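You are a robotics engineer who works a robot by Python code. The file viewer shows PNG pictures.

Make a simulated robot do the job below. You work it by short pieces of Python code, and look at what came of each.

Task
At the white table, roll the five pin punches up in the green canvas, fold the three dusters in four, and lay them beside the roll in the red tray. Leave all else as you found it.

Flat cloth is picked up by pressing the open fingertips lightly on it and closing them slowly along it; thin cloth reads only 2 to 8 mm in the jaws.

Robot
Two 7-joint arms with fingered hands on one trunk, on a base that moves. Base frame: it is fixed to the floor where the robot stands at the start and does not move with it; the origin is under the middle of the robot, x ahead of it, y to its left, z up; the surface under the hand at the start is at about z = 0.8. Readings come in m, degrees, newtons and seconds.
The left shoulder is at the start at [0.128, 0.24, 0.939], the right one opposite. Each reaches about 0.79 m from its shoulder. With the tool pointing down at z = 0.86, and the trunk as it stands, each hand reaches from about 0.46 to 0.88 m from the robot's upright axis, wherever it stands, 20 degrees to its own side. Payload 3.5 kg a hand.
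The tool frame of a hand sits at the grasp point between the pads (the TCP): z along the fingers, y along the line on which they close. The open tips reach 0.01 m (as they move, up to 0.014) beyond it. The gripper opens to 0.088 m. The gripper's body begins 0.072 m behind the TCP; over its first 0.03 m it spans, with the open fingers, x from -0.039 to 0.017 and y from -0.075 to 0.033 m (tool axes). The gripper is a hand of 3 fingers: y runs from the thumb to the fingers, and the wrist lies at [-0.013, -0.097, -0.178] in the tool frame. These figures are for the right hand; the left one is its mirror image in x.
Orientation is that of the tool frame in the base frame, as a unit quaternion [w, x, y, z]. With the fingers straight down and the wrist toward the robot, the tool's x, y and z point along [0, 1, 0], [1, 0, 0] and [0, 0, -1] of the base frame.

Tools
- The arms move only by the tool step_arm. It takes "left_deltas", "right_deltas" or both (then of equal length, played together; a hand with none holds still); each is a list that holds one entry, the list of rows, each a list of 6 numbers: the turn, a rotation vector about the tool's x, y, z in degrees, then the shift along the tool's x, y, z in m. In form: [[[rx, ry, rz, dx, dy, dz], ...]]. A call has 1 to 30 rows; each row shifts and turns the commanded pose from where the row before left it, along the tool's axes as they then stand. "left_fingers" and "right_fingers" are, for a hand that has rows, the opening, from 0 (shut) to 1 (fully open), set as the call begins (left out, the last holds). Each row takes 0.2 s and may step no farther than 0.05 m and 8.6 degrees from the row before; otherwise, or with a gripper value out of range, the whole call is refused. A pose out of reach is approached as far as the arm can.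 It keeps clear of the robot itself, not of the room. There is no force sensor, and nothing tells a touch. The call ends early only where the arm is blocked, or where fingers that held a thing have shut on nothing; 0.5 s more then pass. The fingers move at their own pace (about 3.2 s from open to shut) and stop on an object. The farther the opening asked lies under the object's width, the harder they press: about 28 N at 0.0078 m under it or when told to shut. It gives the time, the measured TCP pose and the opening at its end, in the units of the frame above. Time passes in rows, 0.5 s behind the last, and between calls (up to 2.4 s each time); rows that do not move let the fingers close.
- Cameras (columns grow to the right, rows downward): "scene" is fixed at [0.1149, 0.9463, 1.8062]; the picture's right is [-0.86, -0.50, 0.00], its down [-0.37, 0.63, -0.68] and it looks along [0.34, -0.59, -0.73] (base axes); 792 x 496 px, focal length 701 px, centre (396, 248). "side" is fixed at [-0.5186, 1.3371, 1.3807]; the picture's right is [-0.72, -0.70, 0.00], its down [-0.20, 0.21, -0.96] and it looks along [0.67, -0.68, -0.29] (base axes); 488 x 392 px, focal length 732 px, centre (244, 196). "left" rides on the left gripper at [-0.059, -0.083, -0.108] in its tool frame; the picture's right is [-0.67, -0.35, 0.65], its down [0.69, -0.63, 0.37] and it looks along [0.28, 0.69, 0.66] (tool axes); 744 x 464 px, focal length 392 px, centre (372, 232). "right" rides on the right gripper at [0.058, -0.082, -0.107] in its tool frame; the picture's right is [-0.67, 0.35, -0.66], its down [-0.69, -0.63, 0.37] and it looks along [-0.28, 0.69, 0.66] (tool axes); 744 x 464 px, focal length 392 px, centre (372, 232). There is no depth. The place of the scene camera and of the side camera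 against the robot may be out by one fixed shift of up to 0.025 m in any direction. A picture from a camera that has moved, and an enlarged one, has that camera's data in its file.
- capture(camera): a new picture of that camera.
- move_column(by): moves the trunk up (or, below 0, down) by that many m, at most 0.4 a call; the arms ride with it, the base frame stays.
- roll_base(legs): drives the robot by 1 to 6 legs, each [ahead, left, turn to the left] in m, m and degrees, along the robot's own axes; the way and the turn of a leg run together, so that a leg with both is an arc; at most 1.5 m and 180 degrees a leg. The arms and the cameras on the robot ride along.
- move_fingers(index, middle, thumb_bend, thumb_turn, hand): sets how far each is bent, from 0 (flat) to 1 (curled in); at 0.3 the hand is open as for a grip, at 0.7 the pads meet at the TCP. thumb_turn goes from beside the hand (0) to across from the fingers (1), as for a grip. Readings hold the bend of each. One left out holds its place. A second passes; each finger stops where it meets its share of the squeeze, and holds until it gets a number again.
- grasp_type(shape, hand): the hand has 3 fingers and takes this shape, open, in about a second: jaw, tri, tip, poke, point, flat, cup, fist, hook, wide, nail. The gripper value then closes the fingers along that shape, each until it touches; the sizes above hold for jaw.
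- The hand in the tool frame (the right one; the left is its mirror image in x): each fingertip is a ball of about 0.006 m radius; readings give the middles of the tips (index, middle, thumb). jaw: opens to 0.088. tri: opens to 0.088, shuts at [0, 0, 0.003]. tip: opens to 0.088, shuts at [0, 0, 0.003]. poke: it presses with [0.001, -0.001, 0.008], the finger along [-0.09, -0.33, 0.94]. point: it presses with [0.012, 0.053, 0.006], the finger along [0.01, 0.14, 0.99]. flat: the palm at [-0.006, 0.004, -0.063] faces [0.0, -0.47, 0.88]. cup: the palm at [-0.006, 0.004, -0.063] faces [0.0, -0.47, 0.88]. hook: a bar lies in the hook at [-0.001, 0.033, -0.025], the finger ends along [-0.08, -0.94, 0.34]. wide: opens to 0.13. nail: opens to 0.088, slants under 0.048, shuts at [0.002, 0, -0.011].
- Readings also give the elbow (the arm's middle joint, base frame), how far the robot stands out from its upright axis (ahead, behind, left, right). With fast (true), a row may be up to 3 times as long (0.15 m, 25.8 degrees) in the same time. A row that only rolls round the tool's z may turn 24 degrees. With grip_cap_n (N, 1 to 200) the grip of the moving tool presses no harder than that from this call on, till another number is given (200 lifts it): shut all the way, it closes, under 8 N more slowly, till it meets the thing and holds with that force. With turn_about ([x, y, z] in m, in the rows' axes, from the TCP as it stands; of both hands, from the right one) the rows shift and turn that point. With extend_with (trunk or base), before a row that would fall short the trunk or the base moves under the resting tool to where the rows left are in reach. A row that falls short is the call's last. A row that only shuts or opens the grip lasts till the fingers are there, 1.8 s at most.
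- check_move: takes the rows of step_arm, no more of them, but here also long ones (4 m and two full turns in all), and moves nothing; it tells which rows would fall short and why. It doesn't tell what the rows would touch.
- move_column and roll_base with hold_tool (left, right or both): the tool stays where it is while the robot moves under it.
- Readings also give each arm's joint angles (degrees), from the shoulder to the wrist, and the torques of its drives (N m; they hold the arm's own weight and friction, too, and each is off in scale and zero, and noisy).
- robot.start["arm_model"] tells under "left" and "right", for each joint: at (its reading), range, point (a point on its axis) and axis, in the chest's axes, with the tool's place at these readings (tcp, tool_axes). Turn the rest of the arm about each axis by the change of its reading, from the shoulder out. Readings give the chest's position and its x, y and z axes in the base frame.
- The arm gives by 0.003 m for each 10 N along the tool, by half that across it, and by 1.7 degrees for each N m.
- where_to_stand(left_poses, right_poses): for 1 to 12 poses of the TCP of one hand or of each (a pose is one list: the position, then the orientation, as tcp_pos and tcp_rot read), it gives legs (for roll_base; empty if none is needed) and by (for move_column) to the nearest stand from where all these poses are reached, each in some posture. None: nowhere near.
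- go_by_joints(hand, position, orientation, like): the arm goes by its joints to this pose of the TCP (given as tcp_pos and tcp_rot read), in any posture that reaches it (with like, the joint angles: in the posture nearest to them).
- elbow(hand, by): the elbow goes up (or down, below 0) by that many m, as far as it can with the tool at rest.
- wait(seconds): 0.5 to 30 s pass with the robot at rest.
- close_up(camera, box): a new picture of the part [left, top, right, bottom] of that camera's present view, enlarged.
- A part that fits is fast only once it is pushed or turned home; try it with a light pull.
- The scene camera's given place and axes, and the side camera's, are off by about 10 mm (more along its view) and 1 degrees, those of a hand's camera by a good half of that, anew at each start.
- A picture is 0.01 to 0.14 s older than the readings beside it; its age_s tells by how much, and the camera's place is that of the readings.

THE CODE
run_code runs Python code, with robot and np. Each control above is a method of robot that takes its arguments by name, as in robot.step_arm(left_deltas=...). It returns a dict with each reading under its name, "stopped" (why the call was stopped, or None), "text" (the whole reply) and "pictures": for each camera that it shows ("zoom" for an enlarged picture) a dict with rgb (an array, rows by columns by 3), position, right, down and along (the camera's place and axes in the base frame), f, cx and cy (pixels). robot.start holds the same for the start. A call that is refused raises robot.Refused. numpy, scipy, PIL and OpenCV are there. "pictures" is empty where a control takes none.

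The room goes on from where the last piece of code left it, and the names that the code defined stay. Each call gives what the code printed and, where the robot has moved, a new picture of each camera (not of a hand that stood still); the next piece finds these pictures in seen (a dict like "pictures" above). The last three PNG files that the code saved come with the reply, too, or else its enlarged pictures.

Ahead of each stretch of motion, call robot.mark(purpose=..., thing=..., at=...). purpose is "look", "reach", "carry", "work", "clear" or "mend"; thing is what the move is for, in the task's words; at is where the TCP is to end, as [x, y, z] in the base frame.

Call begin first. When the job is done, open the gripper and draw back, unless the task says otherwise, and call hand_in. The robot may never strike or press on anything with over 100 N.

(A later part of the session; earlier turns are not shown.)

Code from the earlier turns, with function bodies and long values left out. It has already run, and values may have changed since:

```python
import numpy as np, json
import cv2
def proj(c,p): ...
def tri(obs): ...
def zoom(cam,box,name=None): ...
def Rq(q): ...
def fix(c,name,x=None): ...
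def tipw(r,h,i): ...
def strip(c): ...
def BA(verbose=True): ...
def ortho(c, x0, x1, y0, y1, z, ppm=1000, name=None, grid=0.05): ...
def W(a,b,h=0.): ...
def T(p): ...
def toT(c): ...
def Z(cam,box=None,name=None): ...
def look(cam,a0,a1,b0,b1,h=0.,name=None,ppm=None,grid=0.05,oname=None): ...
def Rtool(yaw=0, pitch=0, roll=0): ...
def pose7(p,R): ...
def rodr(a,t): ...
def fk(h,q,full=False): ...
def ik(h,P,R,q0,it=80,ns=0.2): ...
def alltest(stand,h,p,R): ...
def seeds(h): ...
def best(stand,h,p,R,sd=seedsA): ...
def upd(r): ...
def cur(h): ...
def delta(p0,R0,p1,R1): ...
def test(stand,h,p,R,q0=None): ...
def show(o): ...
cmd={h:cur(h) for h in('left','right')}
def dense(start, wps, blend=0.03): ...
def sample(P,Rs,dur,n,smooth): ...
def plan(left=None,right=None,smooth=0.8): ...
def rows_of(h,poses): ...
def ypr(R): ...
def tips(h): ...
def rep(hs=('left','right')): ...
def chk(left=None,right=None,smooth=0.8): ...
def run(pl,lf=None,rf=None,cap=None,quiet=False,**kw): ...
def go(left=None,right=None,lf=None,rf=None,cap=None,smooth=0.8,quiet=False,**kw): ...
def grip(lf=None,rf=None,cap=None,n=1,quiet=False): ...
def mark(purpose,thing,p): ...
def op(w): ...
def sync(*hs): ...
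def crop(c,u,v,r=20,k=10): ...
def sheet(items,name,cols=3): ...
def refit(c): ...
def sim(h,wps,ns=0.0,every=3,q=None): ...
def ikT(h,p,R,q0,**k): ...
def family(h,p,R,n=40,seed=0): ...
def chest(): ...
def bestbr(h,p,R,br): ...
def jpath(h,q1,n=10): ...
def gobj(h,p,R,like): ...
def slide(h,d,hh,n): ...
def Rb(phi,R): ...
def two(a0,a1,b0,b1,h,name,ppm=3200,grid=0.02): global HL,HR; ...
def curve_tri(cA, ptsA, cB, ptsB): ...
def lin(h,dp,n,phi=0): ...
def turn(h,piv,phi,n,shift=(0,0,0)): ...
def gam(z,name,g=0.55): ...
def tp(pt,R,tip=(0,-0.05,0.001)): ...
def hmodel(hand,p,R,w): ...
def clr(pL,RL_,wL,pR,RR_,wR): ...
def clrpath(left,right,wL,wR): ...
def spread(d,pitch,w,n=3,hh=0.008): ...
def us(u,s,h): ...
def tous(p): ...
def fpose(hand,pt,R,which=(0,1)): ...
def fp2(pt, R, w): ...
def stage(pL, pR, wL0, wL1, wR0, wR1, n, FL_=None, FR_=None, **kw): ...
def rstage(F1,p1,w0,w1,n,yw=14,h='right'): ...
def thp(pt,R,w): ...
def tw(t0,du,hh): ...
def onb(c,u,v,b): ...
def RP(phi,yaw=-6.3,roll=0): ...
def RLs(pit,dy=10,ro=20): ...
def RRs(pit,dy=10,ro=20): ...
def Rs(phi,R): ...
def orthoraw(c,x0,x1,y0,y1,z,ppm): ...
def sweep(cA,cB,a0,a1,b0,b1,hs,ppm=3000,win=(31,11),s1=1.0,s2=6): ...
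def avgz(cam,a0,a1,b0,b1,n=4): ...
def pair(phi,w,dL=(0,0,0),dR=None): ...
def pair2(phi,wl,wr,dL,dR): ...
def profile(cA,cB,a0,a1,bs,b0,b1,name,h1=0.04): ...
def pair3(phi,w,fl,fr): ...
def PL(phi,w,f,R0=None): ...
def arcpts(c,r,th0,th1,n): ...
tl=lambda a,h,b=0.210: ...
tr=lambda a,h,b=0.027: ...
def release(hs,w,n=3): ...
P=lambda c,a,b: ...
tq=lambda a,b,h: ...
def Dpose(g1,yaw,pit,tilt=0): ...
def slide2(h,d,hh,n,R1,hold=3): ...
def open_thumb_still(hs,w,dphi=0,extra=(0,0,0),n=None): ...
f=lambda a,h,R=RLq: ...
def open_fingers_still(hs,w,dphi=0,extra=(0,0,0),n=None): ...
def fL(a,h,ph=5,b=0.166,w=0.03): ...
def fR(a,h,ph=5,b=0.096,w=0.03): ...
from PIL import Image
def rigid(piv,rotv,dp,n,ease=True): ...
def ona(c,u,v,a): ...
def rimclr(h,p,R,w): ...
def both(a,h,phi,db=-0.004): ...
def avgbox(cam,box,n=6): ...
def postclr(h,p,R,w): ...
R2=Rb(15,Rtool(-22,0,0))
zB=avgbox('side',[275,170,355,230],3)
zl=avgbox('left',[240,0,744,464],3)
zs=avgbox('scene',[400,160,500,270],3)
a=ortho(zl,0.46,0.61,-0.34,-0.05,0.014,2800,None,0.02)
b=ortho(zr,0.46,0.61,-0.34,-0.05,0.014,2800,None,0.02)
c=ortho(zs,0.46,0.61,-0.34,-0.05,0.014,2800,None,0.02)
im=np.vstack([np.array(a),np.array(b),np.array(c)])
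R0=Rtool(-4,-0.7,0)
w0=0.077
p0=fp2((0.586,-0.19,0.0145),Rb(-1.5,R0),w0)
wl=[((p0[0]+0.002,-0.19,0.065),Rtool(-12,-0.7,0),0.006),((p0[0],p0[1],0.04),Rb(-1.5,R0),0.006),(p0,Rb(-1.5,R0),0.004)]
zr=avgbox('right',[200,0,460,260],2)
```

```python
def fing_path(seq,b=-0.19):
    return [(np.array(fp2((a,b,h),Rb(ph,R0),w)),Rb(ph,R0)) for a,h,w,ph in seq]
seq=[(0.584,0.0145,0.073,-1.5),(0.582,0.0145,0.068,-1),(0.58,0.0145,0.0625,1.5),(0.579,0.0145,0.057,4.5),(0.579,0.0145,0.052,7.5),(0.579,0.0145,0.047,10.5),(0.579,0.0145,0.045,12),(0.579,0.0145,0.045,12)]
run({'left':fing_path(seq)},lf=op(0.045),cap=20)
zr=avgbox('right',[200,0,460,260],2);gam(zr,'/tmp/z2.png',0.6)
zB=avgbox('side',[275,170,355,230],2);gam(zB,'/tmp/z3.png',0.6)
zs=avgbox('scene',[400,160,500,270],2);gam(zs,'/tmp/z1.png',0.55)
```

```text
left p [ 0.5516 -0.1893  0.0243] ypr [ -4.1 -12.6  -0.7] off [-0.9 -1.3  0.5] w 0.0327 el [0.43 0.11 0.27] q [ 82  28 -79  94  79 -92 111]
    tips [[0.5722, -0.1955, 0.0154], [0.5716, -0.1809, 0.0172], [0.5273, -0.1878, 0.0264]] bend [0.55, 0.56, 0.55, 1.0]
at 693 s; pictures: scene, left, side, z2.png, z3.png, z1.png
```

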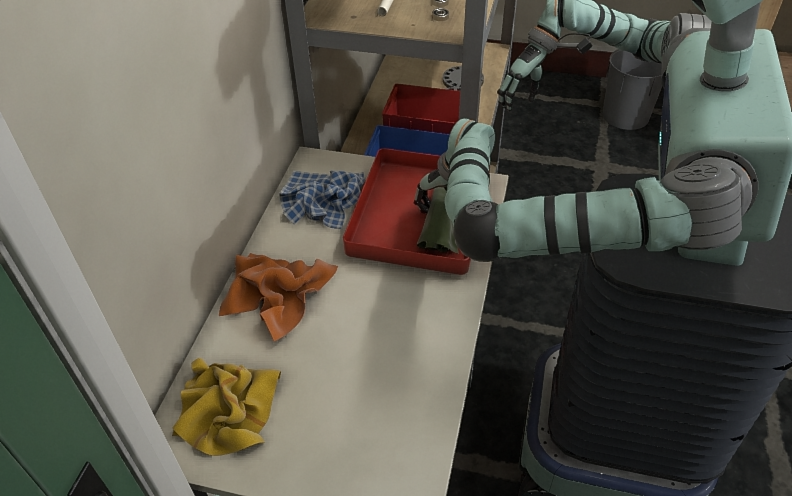

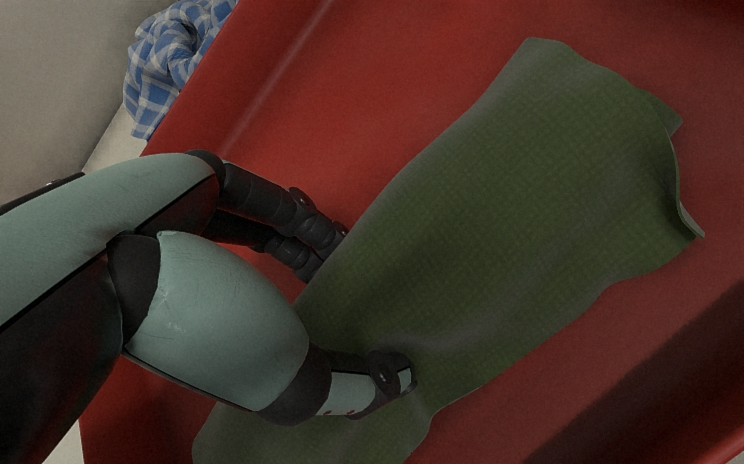

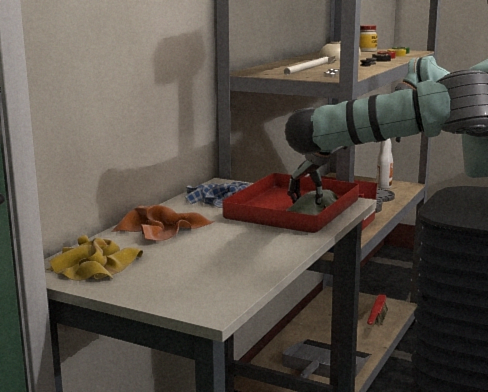

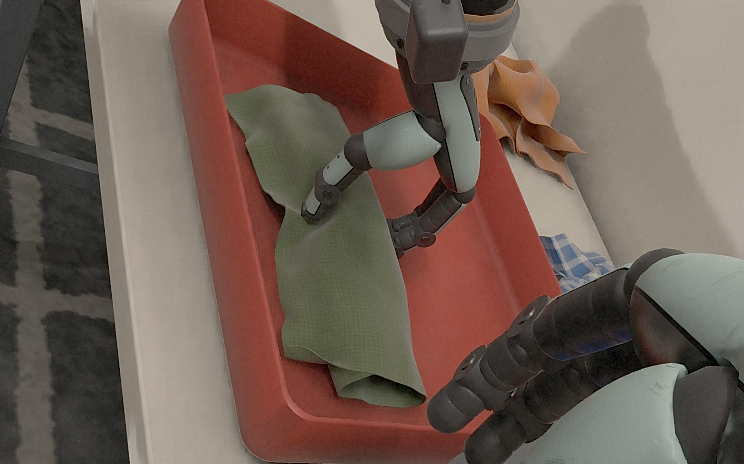

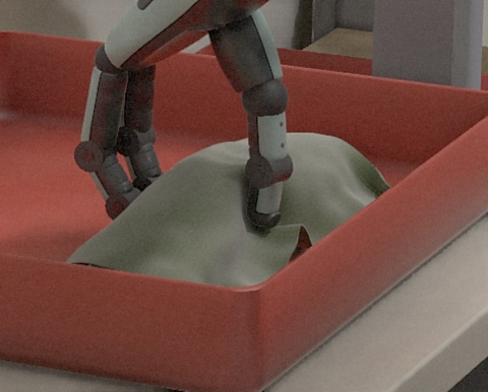

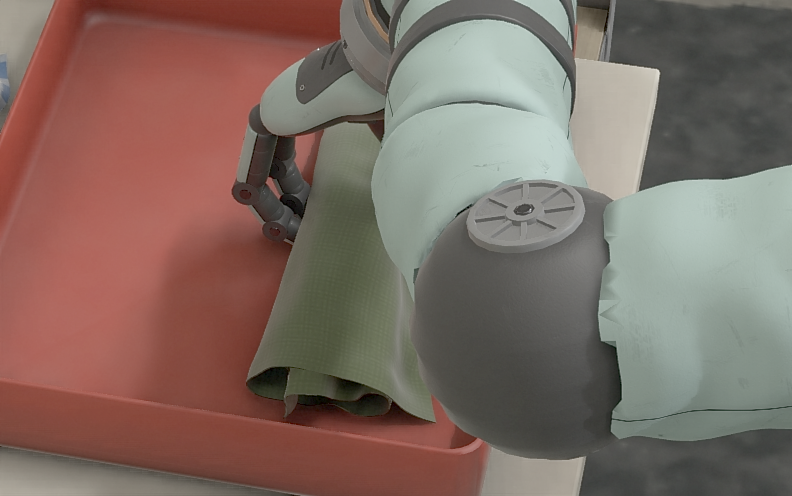

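```python
def trayc():
    z=avgbox('scene',[335,215,485,285],2);return z
def tray_ref():
    z=avgbox('scene',[335,235,375,275],3);return z['rgb']
def shift(a,b):
    g=lambda x:(x[...,0]-x[...,1]).astype('f4')
    return np.round(cv2.phaseCorrelate(g(a),g(b))[0],1)
TR0=tray_ref()
run({'left':lin('left',(-0.018,0,0),6)})
print('tray shift px',shift(TR0,tray_ref()))
zr=avgbox('right',[200,0,460,260],2);gam(zr,'/tmp/z2.png',0.6)
zB=avgbox('side',[275,170,355,230],2);gam(zB,'/tmp/z3.png',0.6)
zs=avgbox('scene',[400,160,500,270],2);gam(zs,'/tmp/z1.png',0.55)
```

```text
left p [ 0.5345 -0.1887  0.0236] ypr [ -4.  -12.4  -0.7] off [ 0.  -0.7 -0.2] w 0.0331 el [0.43 0.11 0.27] q [ 82  29 -80  98  78 -94 115]
    tips [[0.5558, -0.1951, 0.0147], [0.5563, -0.1803, 0.0159], [0.5102, -0.1872, 0.0257]] bend [0.54, 0.55, 0.55, 1.0]
tray shift px [-0. -0.]
at 694 s; pictures: scene, left, side, z2.png, z3.png, z1.png
```

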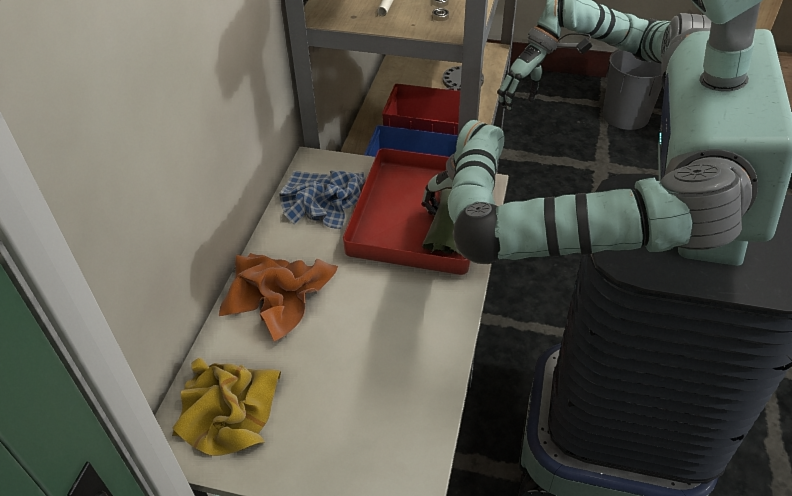

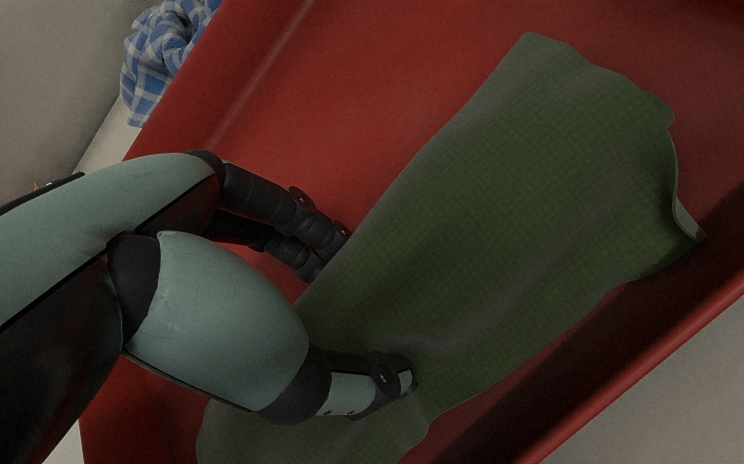

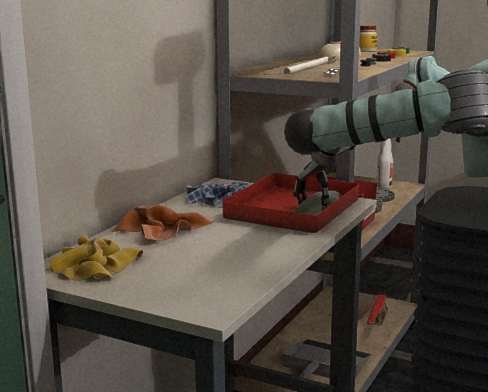

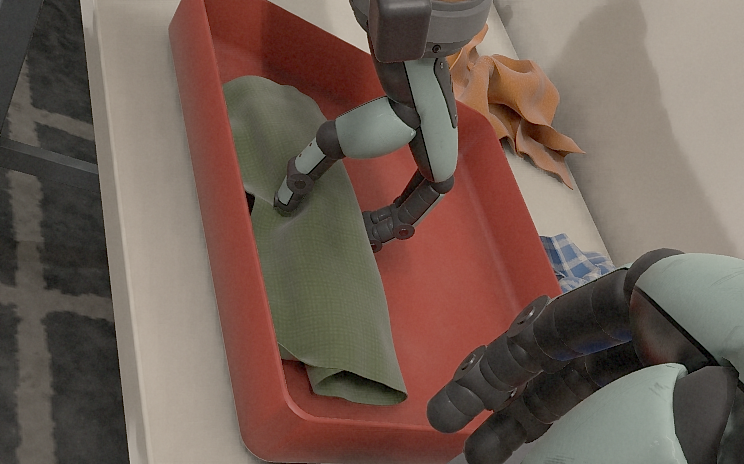

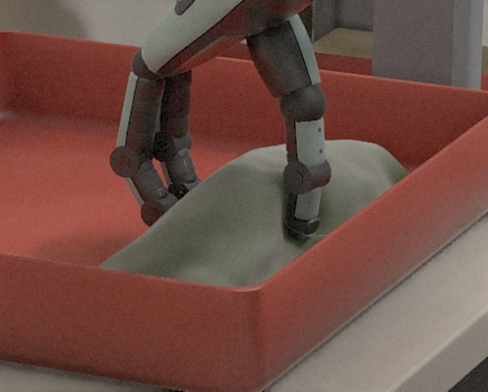

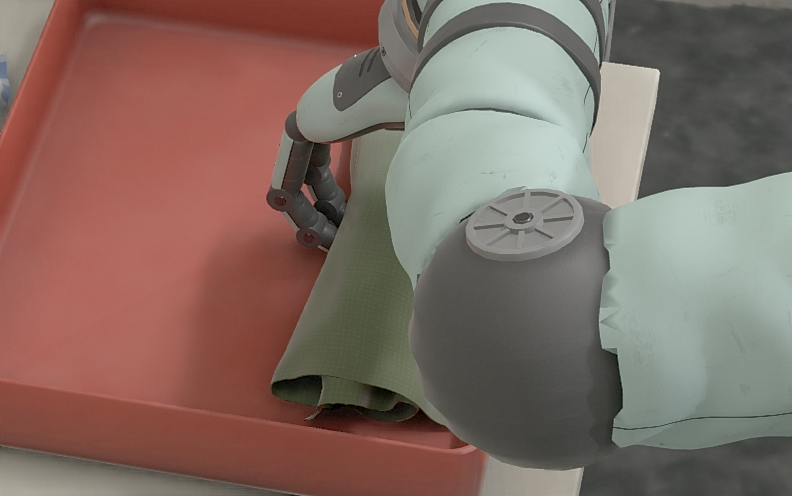

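```python
zl=avgbox('left',[300,0,744,464],4);gam(zl,'/tmp/z1.png',0.5)
zs=avgbox('scene',[420,222,480,262],6);gam(zs,'/tmp/z2.png',0.5)
a=ortho(zl,0.46,0.60,-0.33,-0.12,0.005,4000,'/tmp/o1.png',0.01)
print(zl['position'])
```

```text
[ 0.4723 -0.2453  0.1425]
at 694 s; pictures: z1.png, z2.png, o1.png
```

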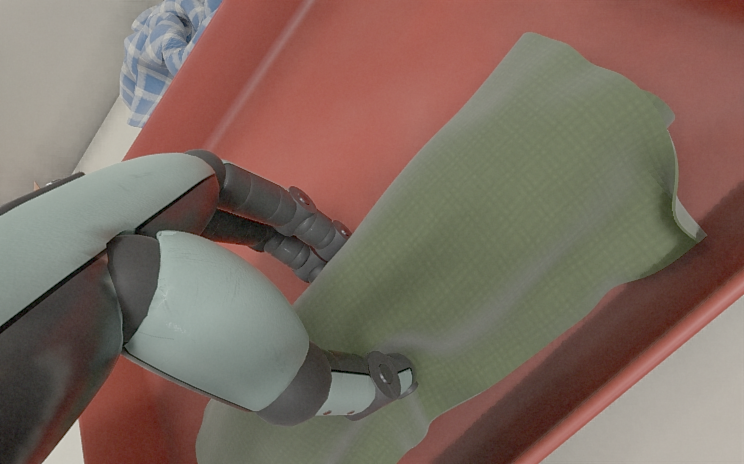

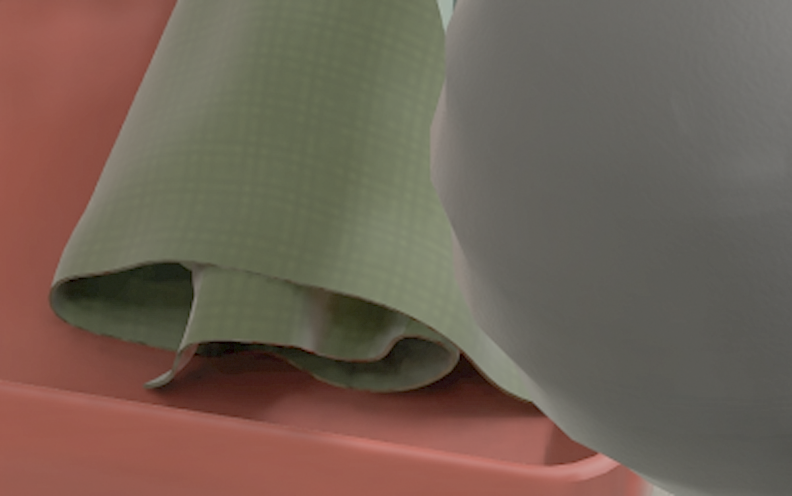

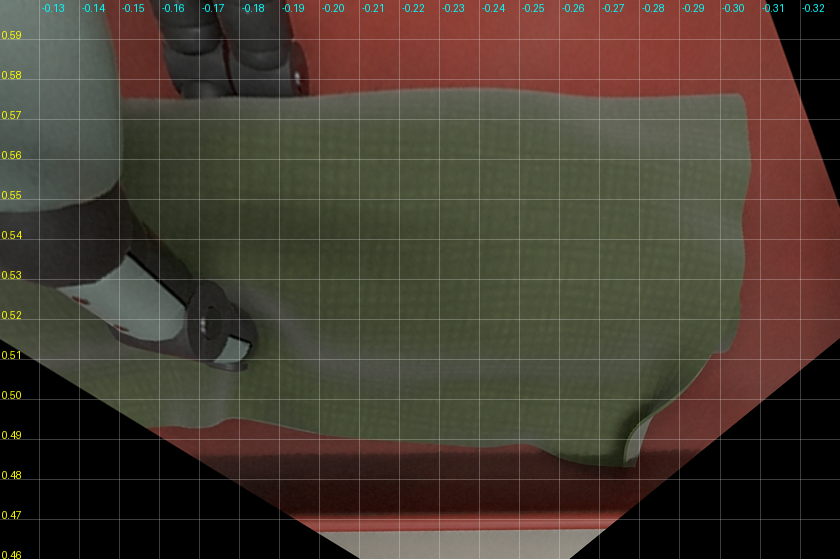

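```python
p,R=cmd['left'];f0=p+R@np.array([0,0.033/2+0.0055,0.0032]);print(f0)
seq=[(f0[0]+0.0005*(i+1),f0[2]-0.0003*(i+1),0.033,12+3*(i+1)) for i in range(5)]
run({'left':fing_path(seq,f0[1])},cap=9)
zr=avgbox('right',[200,0,460,260],2);gam(zr,'/tmp/z2.png',0.6)
zB=avgbox('side',[275,170,355,230],2);gam(zB,'/tmp/z3.png',0.6)
zl=avgbox('left',[300,0,744,464],2)
a=ortho(zl,0.46,0.60,-0.33,-0.12,0.005,4000,'/tmp/o1.png',0.01)
```

```text
[ 0.5552 -0.1896  0.0158]
left p [ 0.5394 -0.1886  0.0273] ypr [ -4.6 -27.4  -2.1] off [-0.3 -0.5 -0.1] w 0.0319 el [0.43 0.1  0.27] q [ 82  27 -76  85  96 -93 101]
    tips [[0.5569, -0.1954, 0.014], [0.5572, -0.1796, 0.0148], [0.5165, -0.1871, 0.0356]] bend [0.55, 0.56, 0.55, 1.0]
at 696 s; pictures: scene, left, side, z2.png, z3.png, o1.png
```

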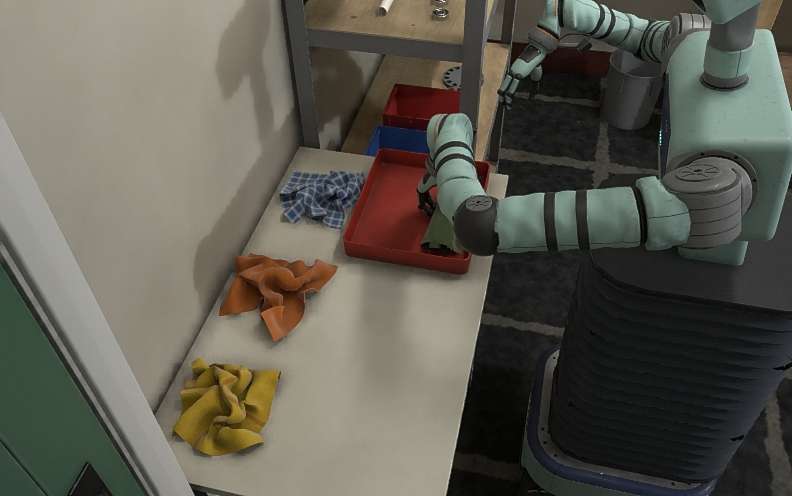

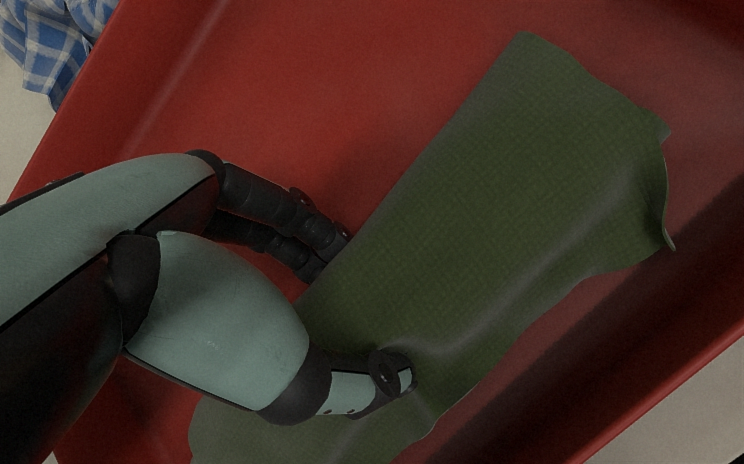

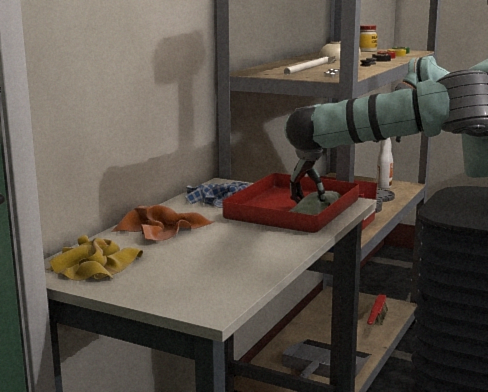

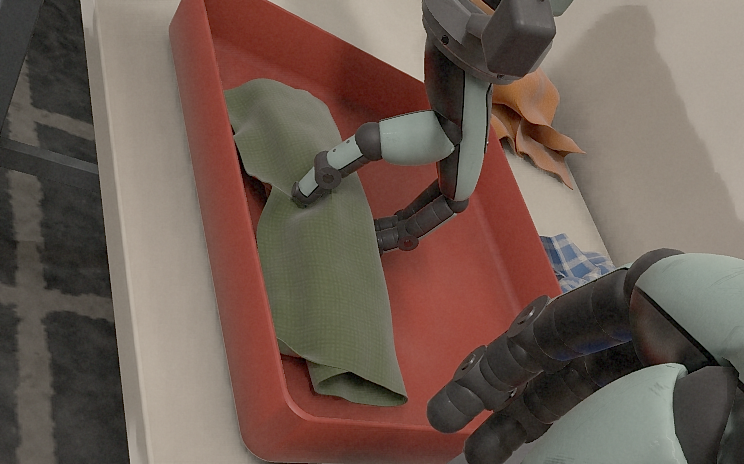

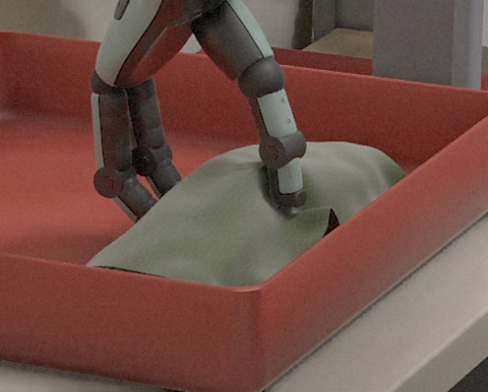

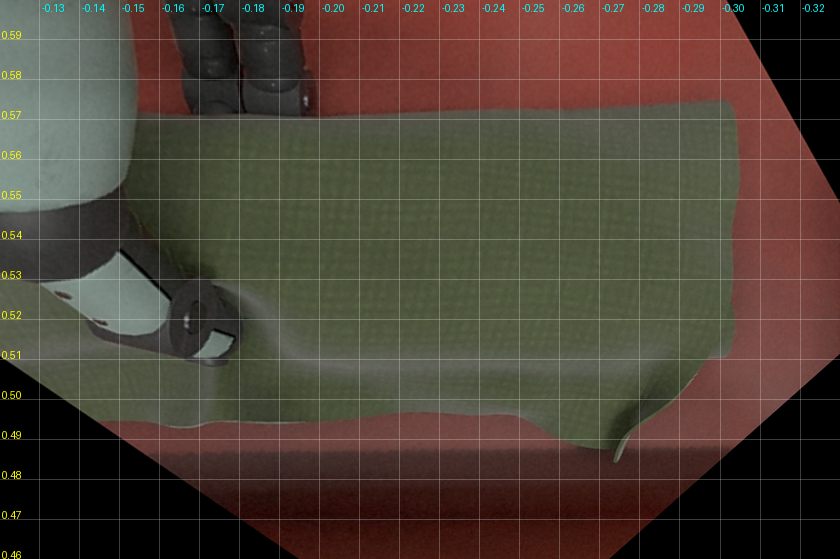

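```python
p,R=cmd['left'];f0=p+R@np.array([0,0.033/2+0.0055,0.0032])
seq=[(f0[0]+0.0005*(i+1),f0[2],0.033,27+2.4*(i+1)) for i in range(3)]
run({'left':fing_path(seq,f0[1])},quiet=True)
seq=[(f0[0]+0.0015,f0[2],w,34.2) for w in (0.036,0.041,0.046,0.051,0.056,0.058)]
try: run({'left':fing_path(seq,f0[1])},lf=op(0.058))
except RuntimeError as e: print(e)
zr=avgbox('right',[200,0,460,260],2);gam(zr,'/tmp/z2.png',0.6)
zB=avgbox('side',[275,170,355,230],2);gam(zB,'/tmp/z3.png',0.6)
zl=avgbox('left',[300,0,744,464],2)
a=ortho(zl,0.46,0.60,-0.33,-0.12,0.005,4000,'/tmp/o1.png',0.01)
```

```text
left p [ 0.5329 -0.1878  0.0362] ypr [ -5.1 -34.6  -2.7] off [ 0.1 -0.6 -0.4] w 0.0608 el [0.43 0.09 0.28] q [ 83  26 -75  81 106 -96  97]
    tips [[0.5586, -0.1945, 0.0126], [0.5598, -0.1812, 0.0132], [0.5009, -0.1856, 0.0545]] bend [0.43, 0.43, 0.42, 0.99]
at 699 s; pictures: scene, left, side, z2.png, z3.png, o1.png
```

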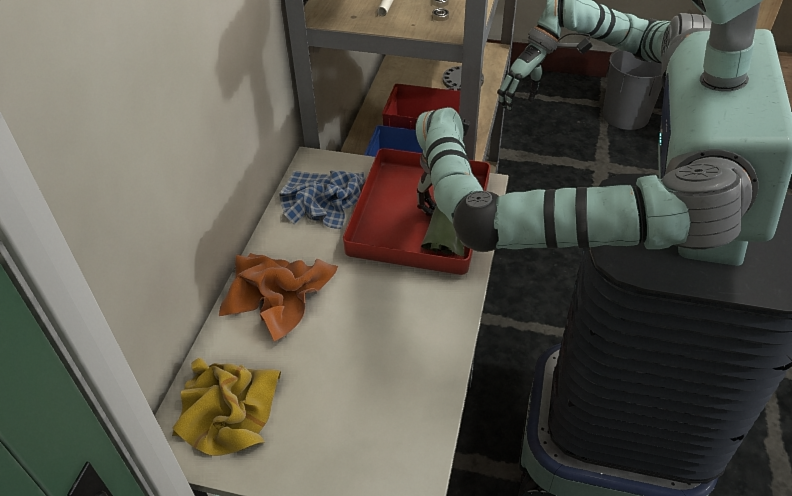

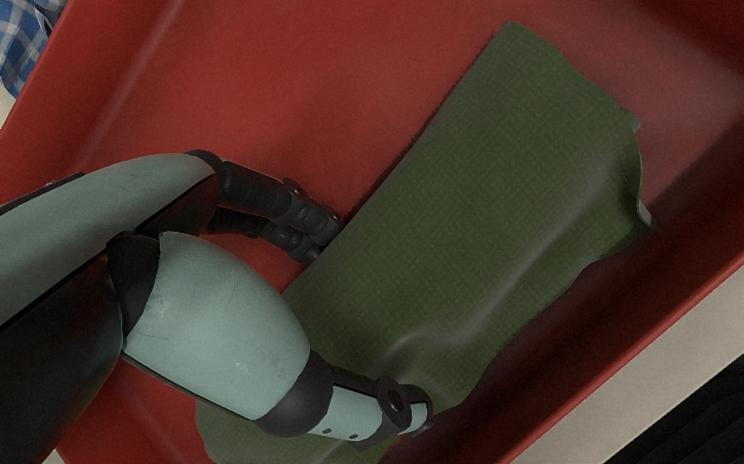

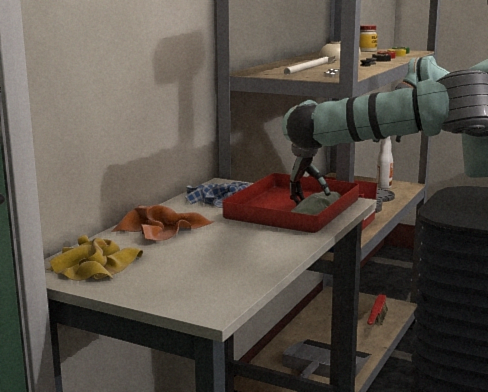

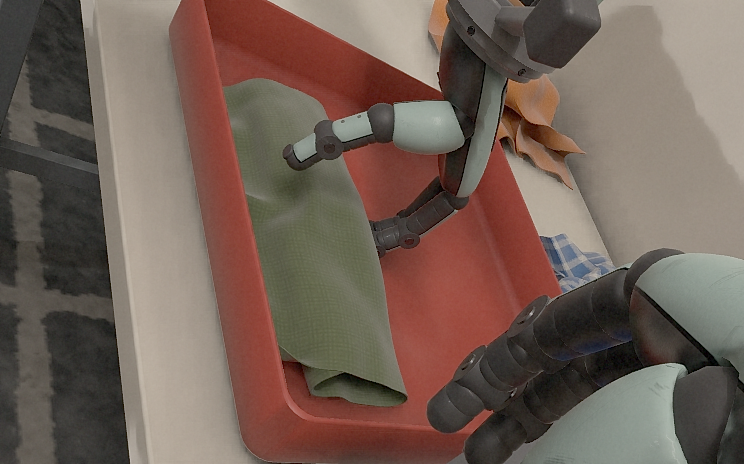

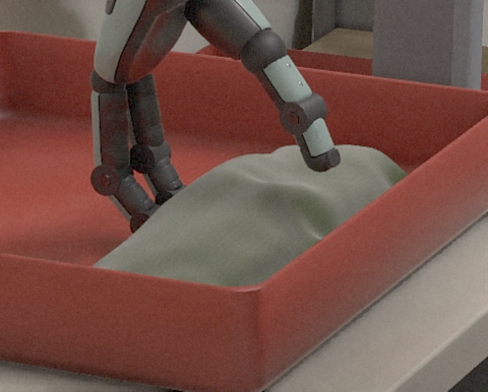

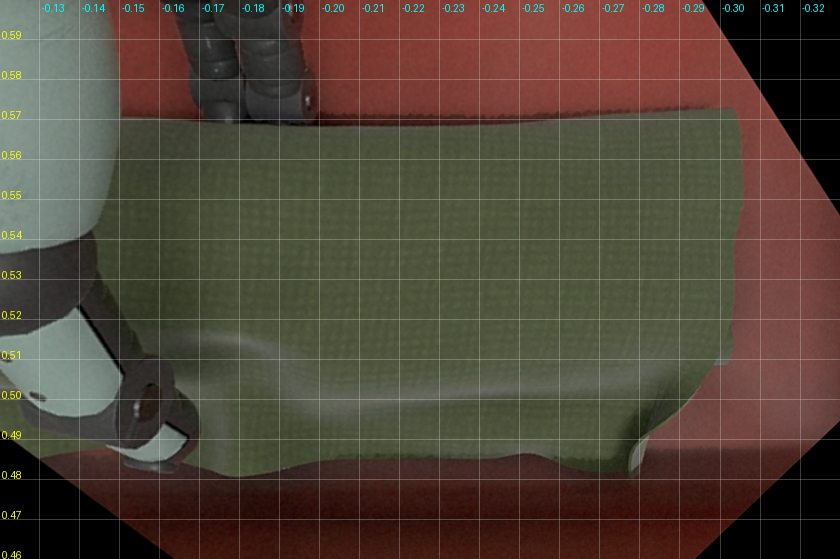

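```python
def tf(Tc,Fc,b=-0.189):
    d=np.array(Fc)-np.array(Tc);w=np.linalg.norm(d)-0.0117;ph=np.degrees(np.arctan2(-d[1],d[0]))-0.7
    R=Rb(ph,R0);return (np.array(fp2((Fc[0],b,Fc[1]),R,w)),R),w,ph
mark('work','canvas roll',(0.535,-0.188,0.03))
F=(0.5595,0.014)
seq=[(F[0],F[1],w,ph) for w,ph in[(0.056,29),(0.053,23),(0.053,17),(0.053,11),(0.053,6),(0.053,2),(0.053,-0.5)]]
run({'left':fing_path(seq,-0.189)},lf=op(0.053))
seq=[(0.559,0.014,w,ph) for w,ph in[(0.05,0),(0.046,2),(0.041,5),(0.037,9),(0.034,13),(0.033,17)]]
run({'left':fing_path(seq,-0.189)},lf=op(0.031),cap=12)
zr=avgbox('right',[200,0,460,260],2);gam(zr,'/tmp/z2.png',0.6)
zB=avgbox('side',[275,170,355,230],2);gam(zB,'/tmp/z3.png',0.6)
```

```text
left p [ 0.5278 -0.1868  0.0169] ypr [-4.  -0.  -0.2] off [ 0.2  0.  -0.4] w 0.0441 el [0.43 0.11 0.26] q [ 80  29 -85 106  64 -98 128]
    tips [[0.5563, -0.193, 0.0137], [0.5572, -0.1795, 0.0137], [0.5032, -0.1852, 0.0143]] bend [0.49, 0.49, 0.51, 1.0]
left p [ 0.5394 -0.1872  0.0226] ypr [ -4.3 -17.6  -1.3] off [ 0.3  0.3 -1.1] w 0.0274 el [0.43 0.11 0.28] q [ 83  29 -80  94  85 -90 109]
    tips [[0.5571, -0.1936, 0.0137], [0.5586, -0.1791, 0.013], [0.5232, -0.1862, 0.0254]] bend [0.57, 0.58, 0.58, 1.0]
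at 703 s; pictures: scene, left, side, z2.png, z3.png
```

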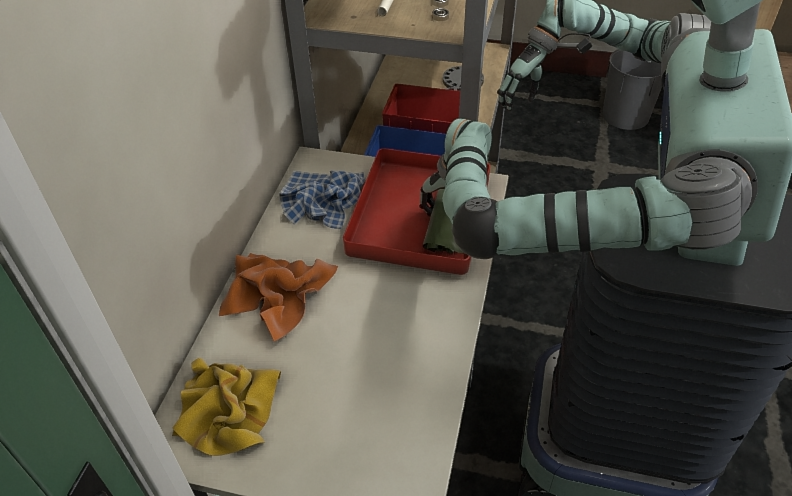

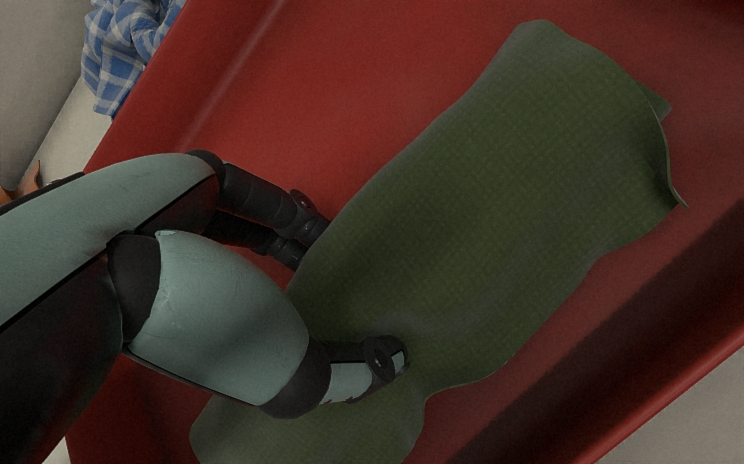

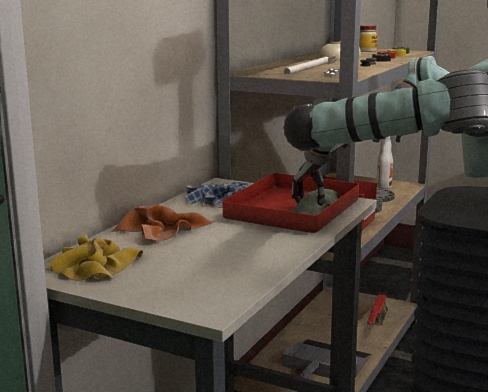

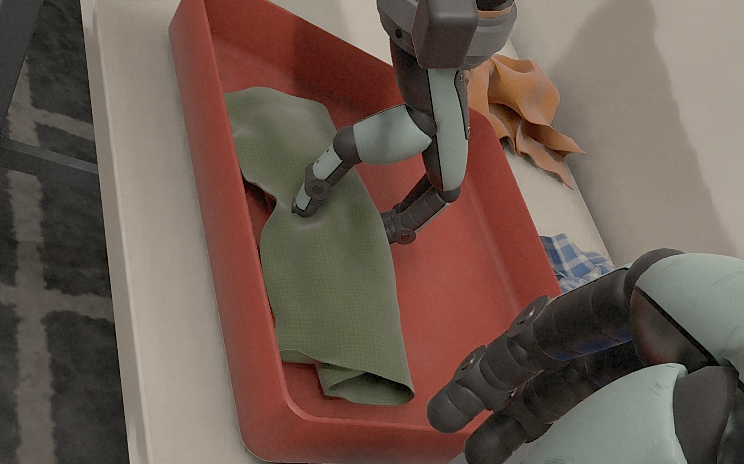

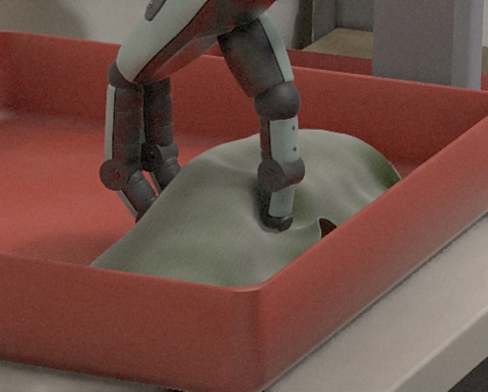

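```python
seq=[(0.559+0.0004*i,0.014,0.0275,ph) for i,ph in enumerate((20,24,28,32,35,37))]
run({'left':fing_path(seq,-0.189)},quiet=False)
T0=np.array(tips('left')[2]);print(T0)
zB=avgbox('side',[275,170,355,230],1);gam(zB,'/tmp/z1.png',0.6)
```

```text
left p [ 0.5475 -0.1877  0.0279] ypr [ -4.9 -37.6  -2.9] off [-0.3 -0.  -0.4] w 0.0243 el [0.43 0.08 0.28] q [ 84  23 -76  72 110 -96  91]
    tips [[0.5594, -0.1933, 0.0138], [0.5601, -0.1801, 0.0149], [0.5302, -0.1859, 0.0365]] bend [0.58, 0.59, 0.59, 1.0]
[ 0.5302 -0.1859  0.0365]
at 705 s; pictures: scene, left, side, z1.png
```

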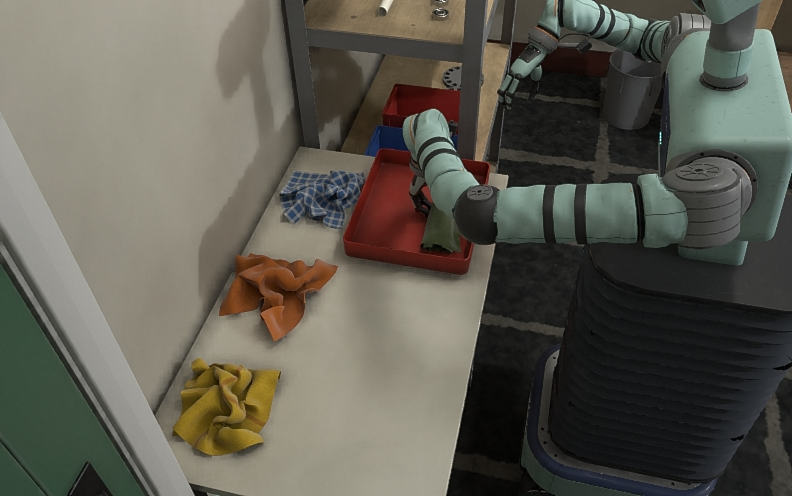

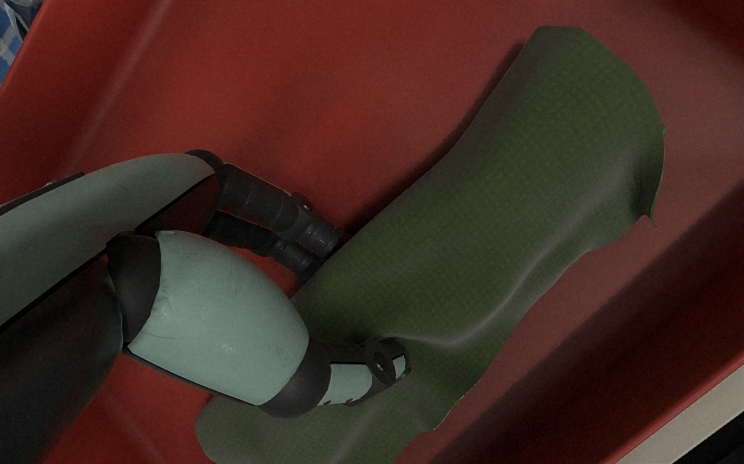

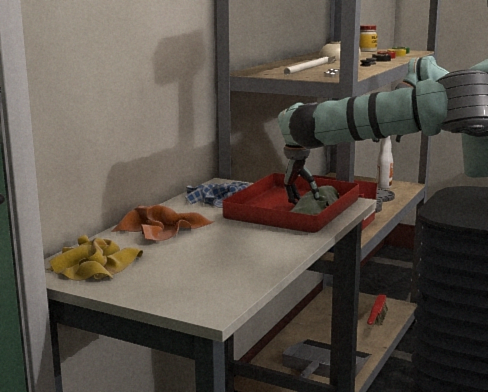

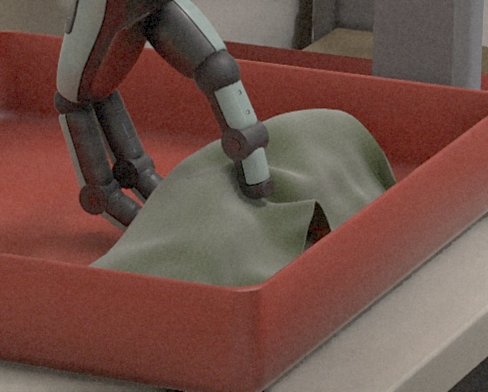

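```python
pl=[];n=7
for i in range(n+1):
    s=min(1,(i+1)/n);Tc=(0.530+0.013*s,0.0365+0.0005*s);d=0.0365+(0.069-0.0365)*s
    Fh=0.0145;Fa=Tc[0]+np.sqrt(d*d-(Tc[1]-Fh)**2);x,w,ph=tf(Tc,(Fa,Fh));pl.append(x)
print(w,ph,Fa)
try: run({'left':pl},lf=op(w))
except RuntimeError as e: print(e)
zr=avgbox('right',[200,0,460,260],2);gam(zr,'/tmp/z2.png',0.6)
zB=avgbox('side',[275,170,355,230],2);gam(zB,'/tmp/z3.png',0.6)
zl=avgbox('left',[300,0,744,464],2)
a=ortho(zl,0.46,0.62,-0.33,-0.12,0.005,4000,'/tmp/o1.png',0.01)
```

```text
0.05730000000000003 18.33144092511543 0.6082284447154768
left p [ 0.5762 -0.187   0.0285] ypr [ -4.2 -19.1  -1.3] off [-0.9 -0.4 -0.1] w 0.0559 el [0.43 0.1  0.28] q [ 84  27 -78  83  88 -88 100]
    tips [[0.6073, -0.1941, 0.0135], [0.6083, -0.1798, 0.0145], [0.5427, -0.1849, 0.0387]] bend [0.44, 0.44, 0.45, 0.99]
at 707 s; pictures: scene, left, side, z2.png, z3.png, o1.png
```

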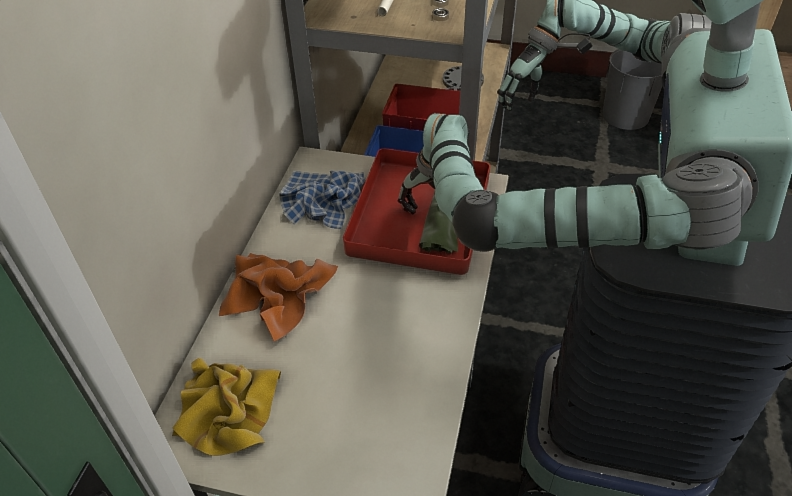

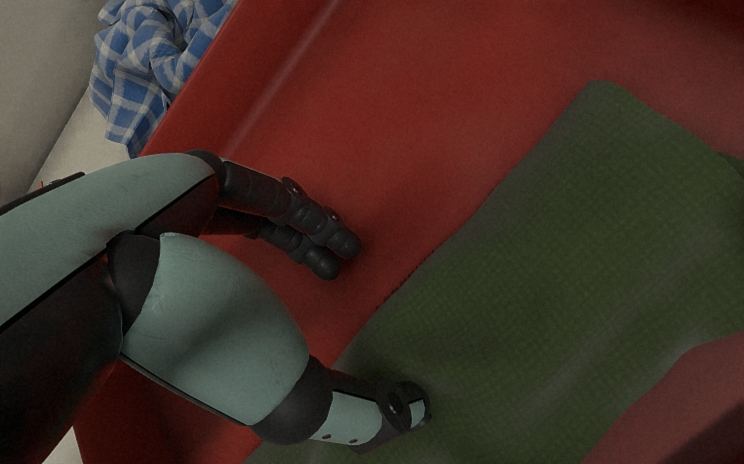

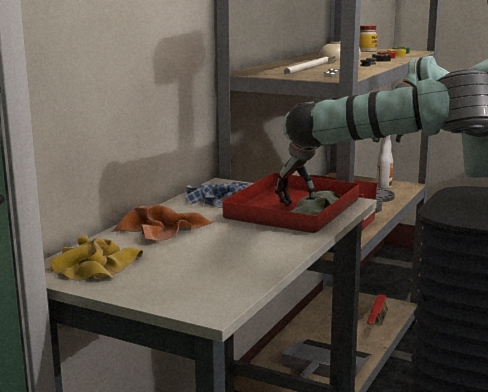

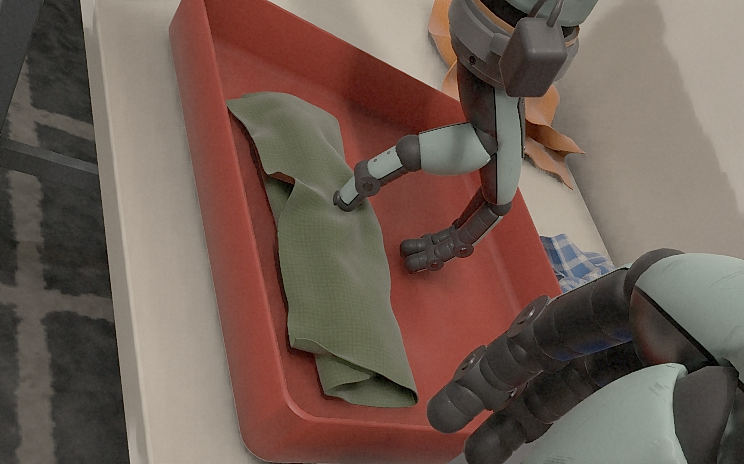

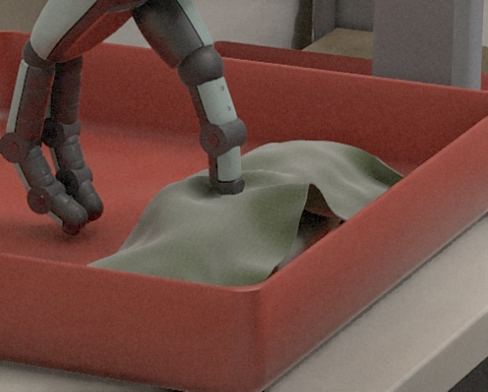

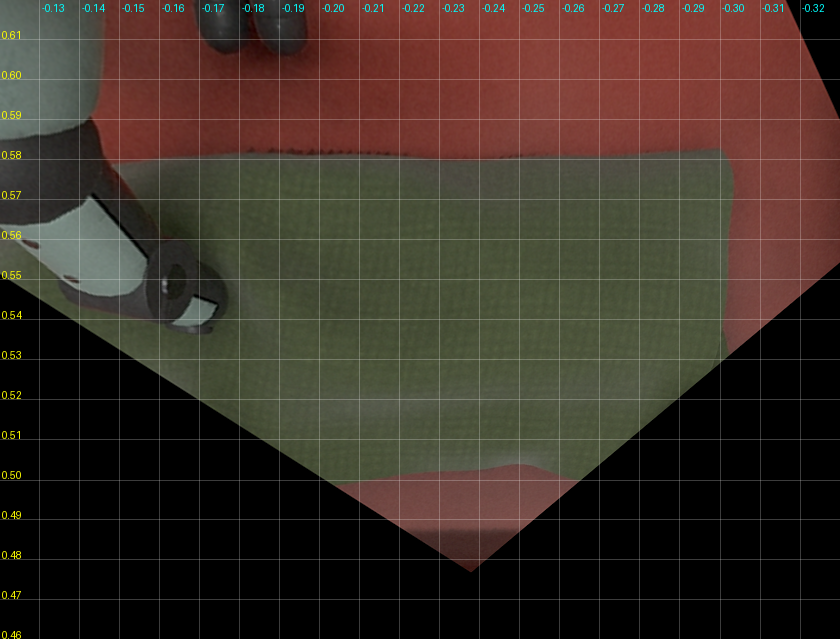

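```python
seq=[(a,0.014,0.056,ph) for a,ph in[(0.607,22),(0.605,26),(0.601,30),(0.596,33),(0.591,34),(0.587,34),(0.583,34),(0.579,34),(0.575,34)]]
run({'left':fing_path(seq,-0.189)})
print('tray shift px',shift(TR0,tray_ref()))
zr=avgbox('right',[200,0,460,260],2);gam(zr,'/tmp/z2.png',0.6)
zB=avgbox('side',[275,170,355,230],2);gam(zB,'/tmp/z3.png',0.6)
zl=avgbox('left',[300,0,744,464],2)
a=ortho(zl,0.46,0.62,-0.33,-0.12,0.005,4000,'/tmp/o1.png',0.01)
```

```text
left p [ 0.5493 -0.1871  0.0353] ypr [ -4.9 -34.5  -2.8] off [-0.  -0.4 -0.4] w 0.0562 el [0.44 0.08 0.28] q [ 85  25 -76  76 107 -94  93]
    tips [[0.5753, -0.1942, 0.0126], [0.5765, -0.1799, 0.0133], [0.5198, -0.185, 0.054]] bend [0.44, 0.44, 0.44, 0.99]
tray shift px [-0. -0.]
at 709 s; pictures: scene, left, side, z2.png, z3.png, o1.png
```

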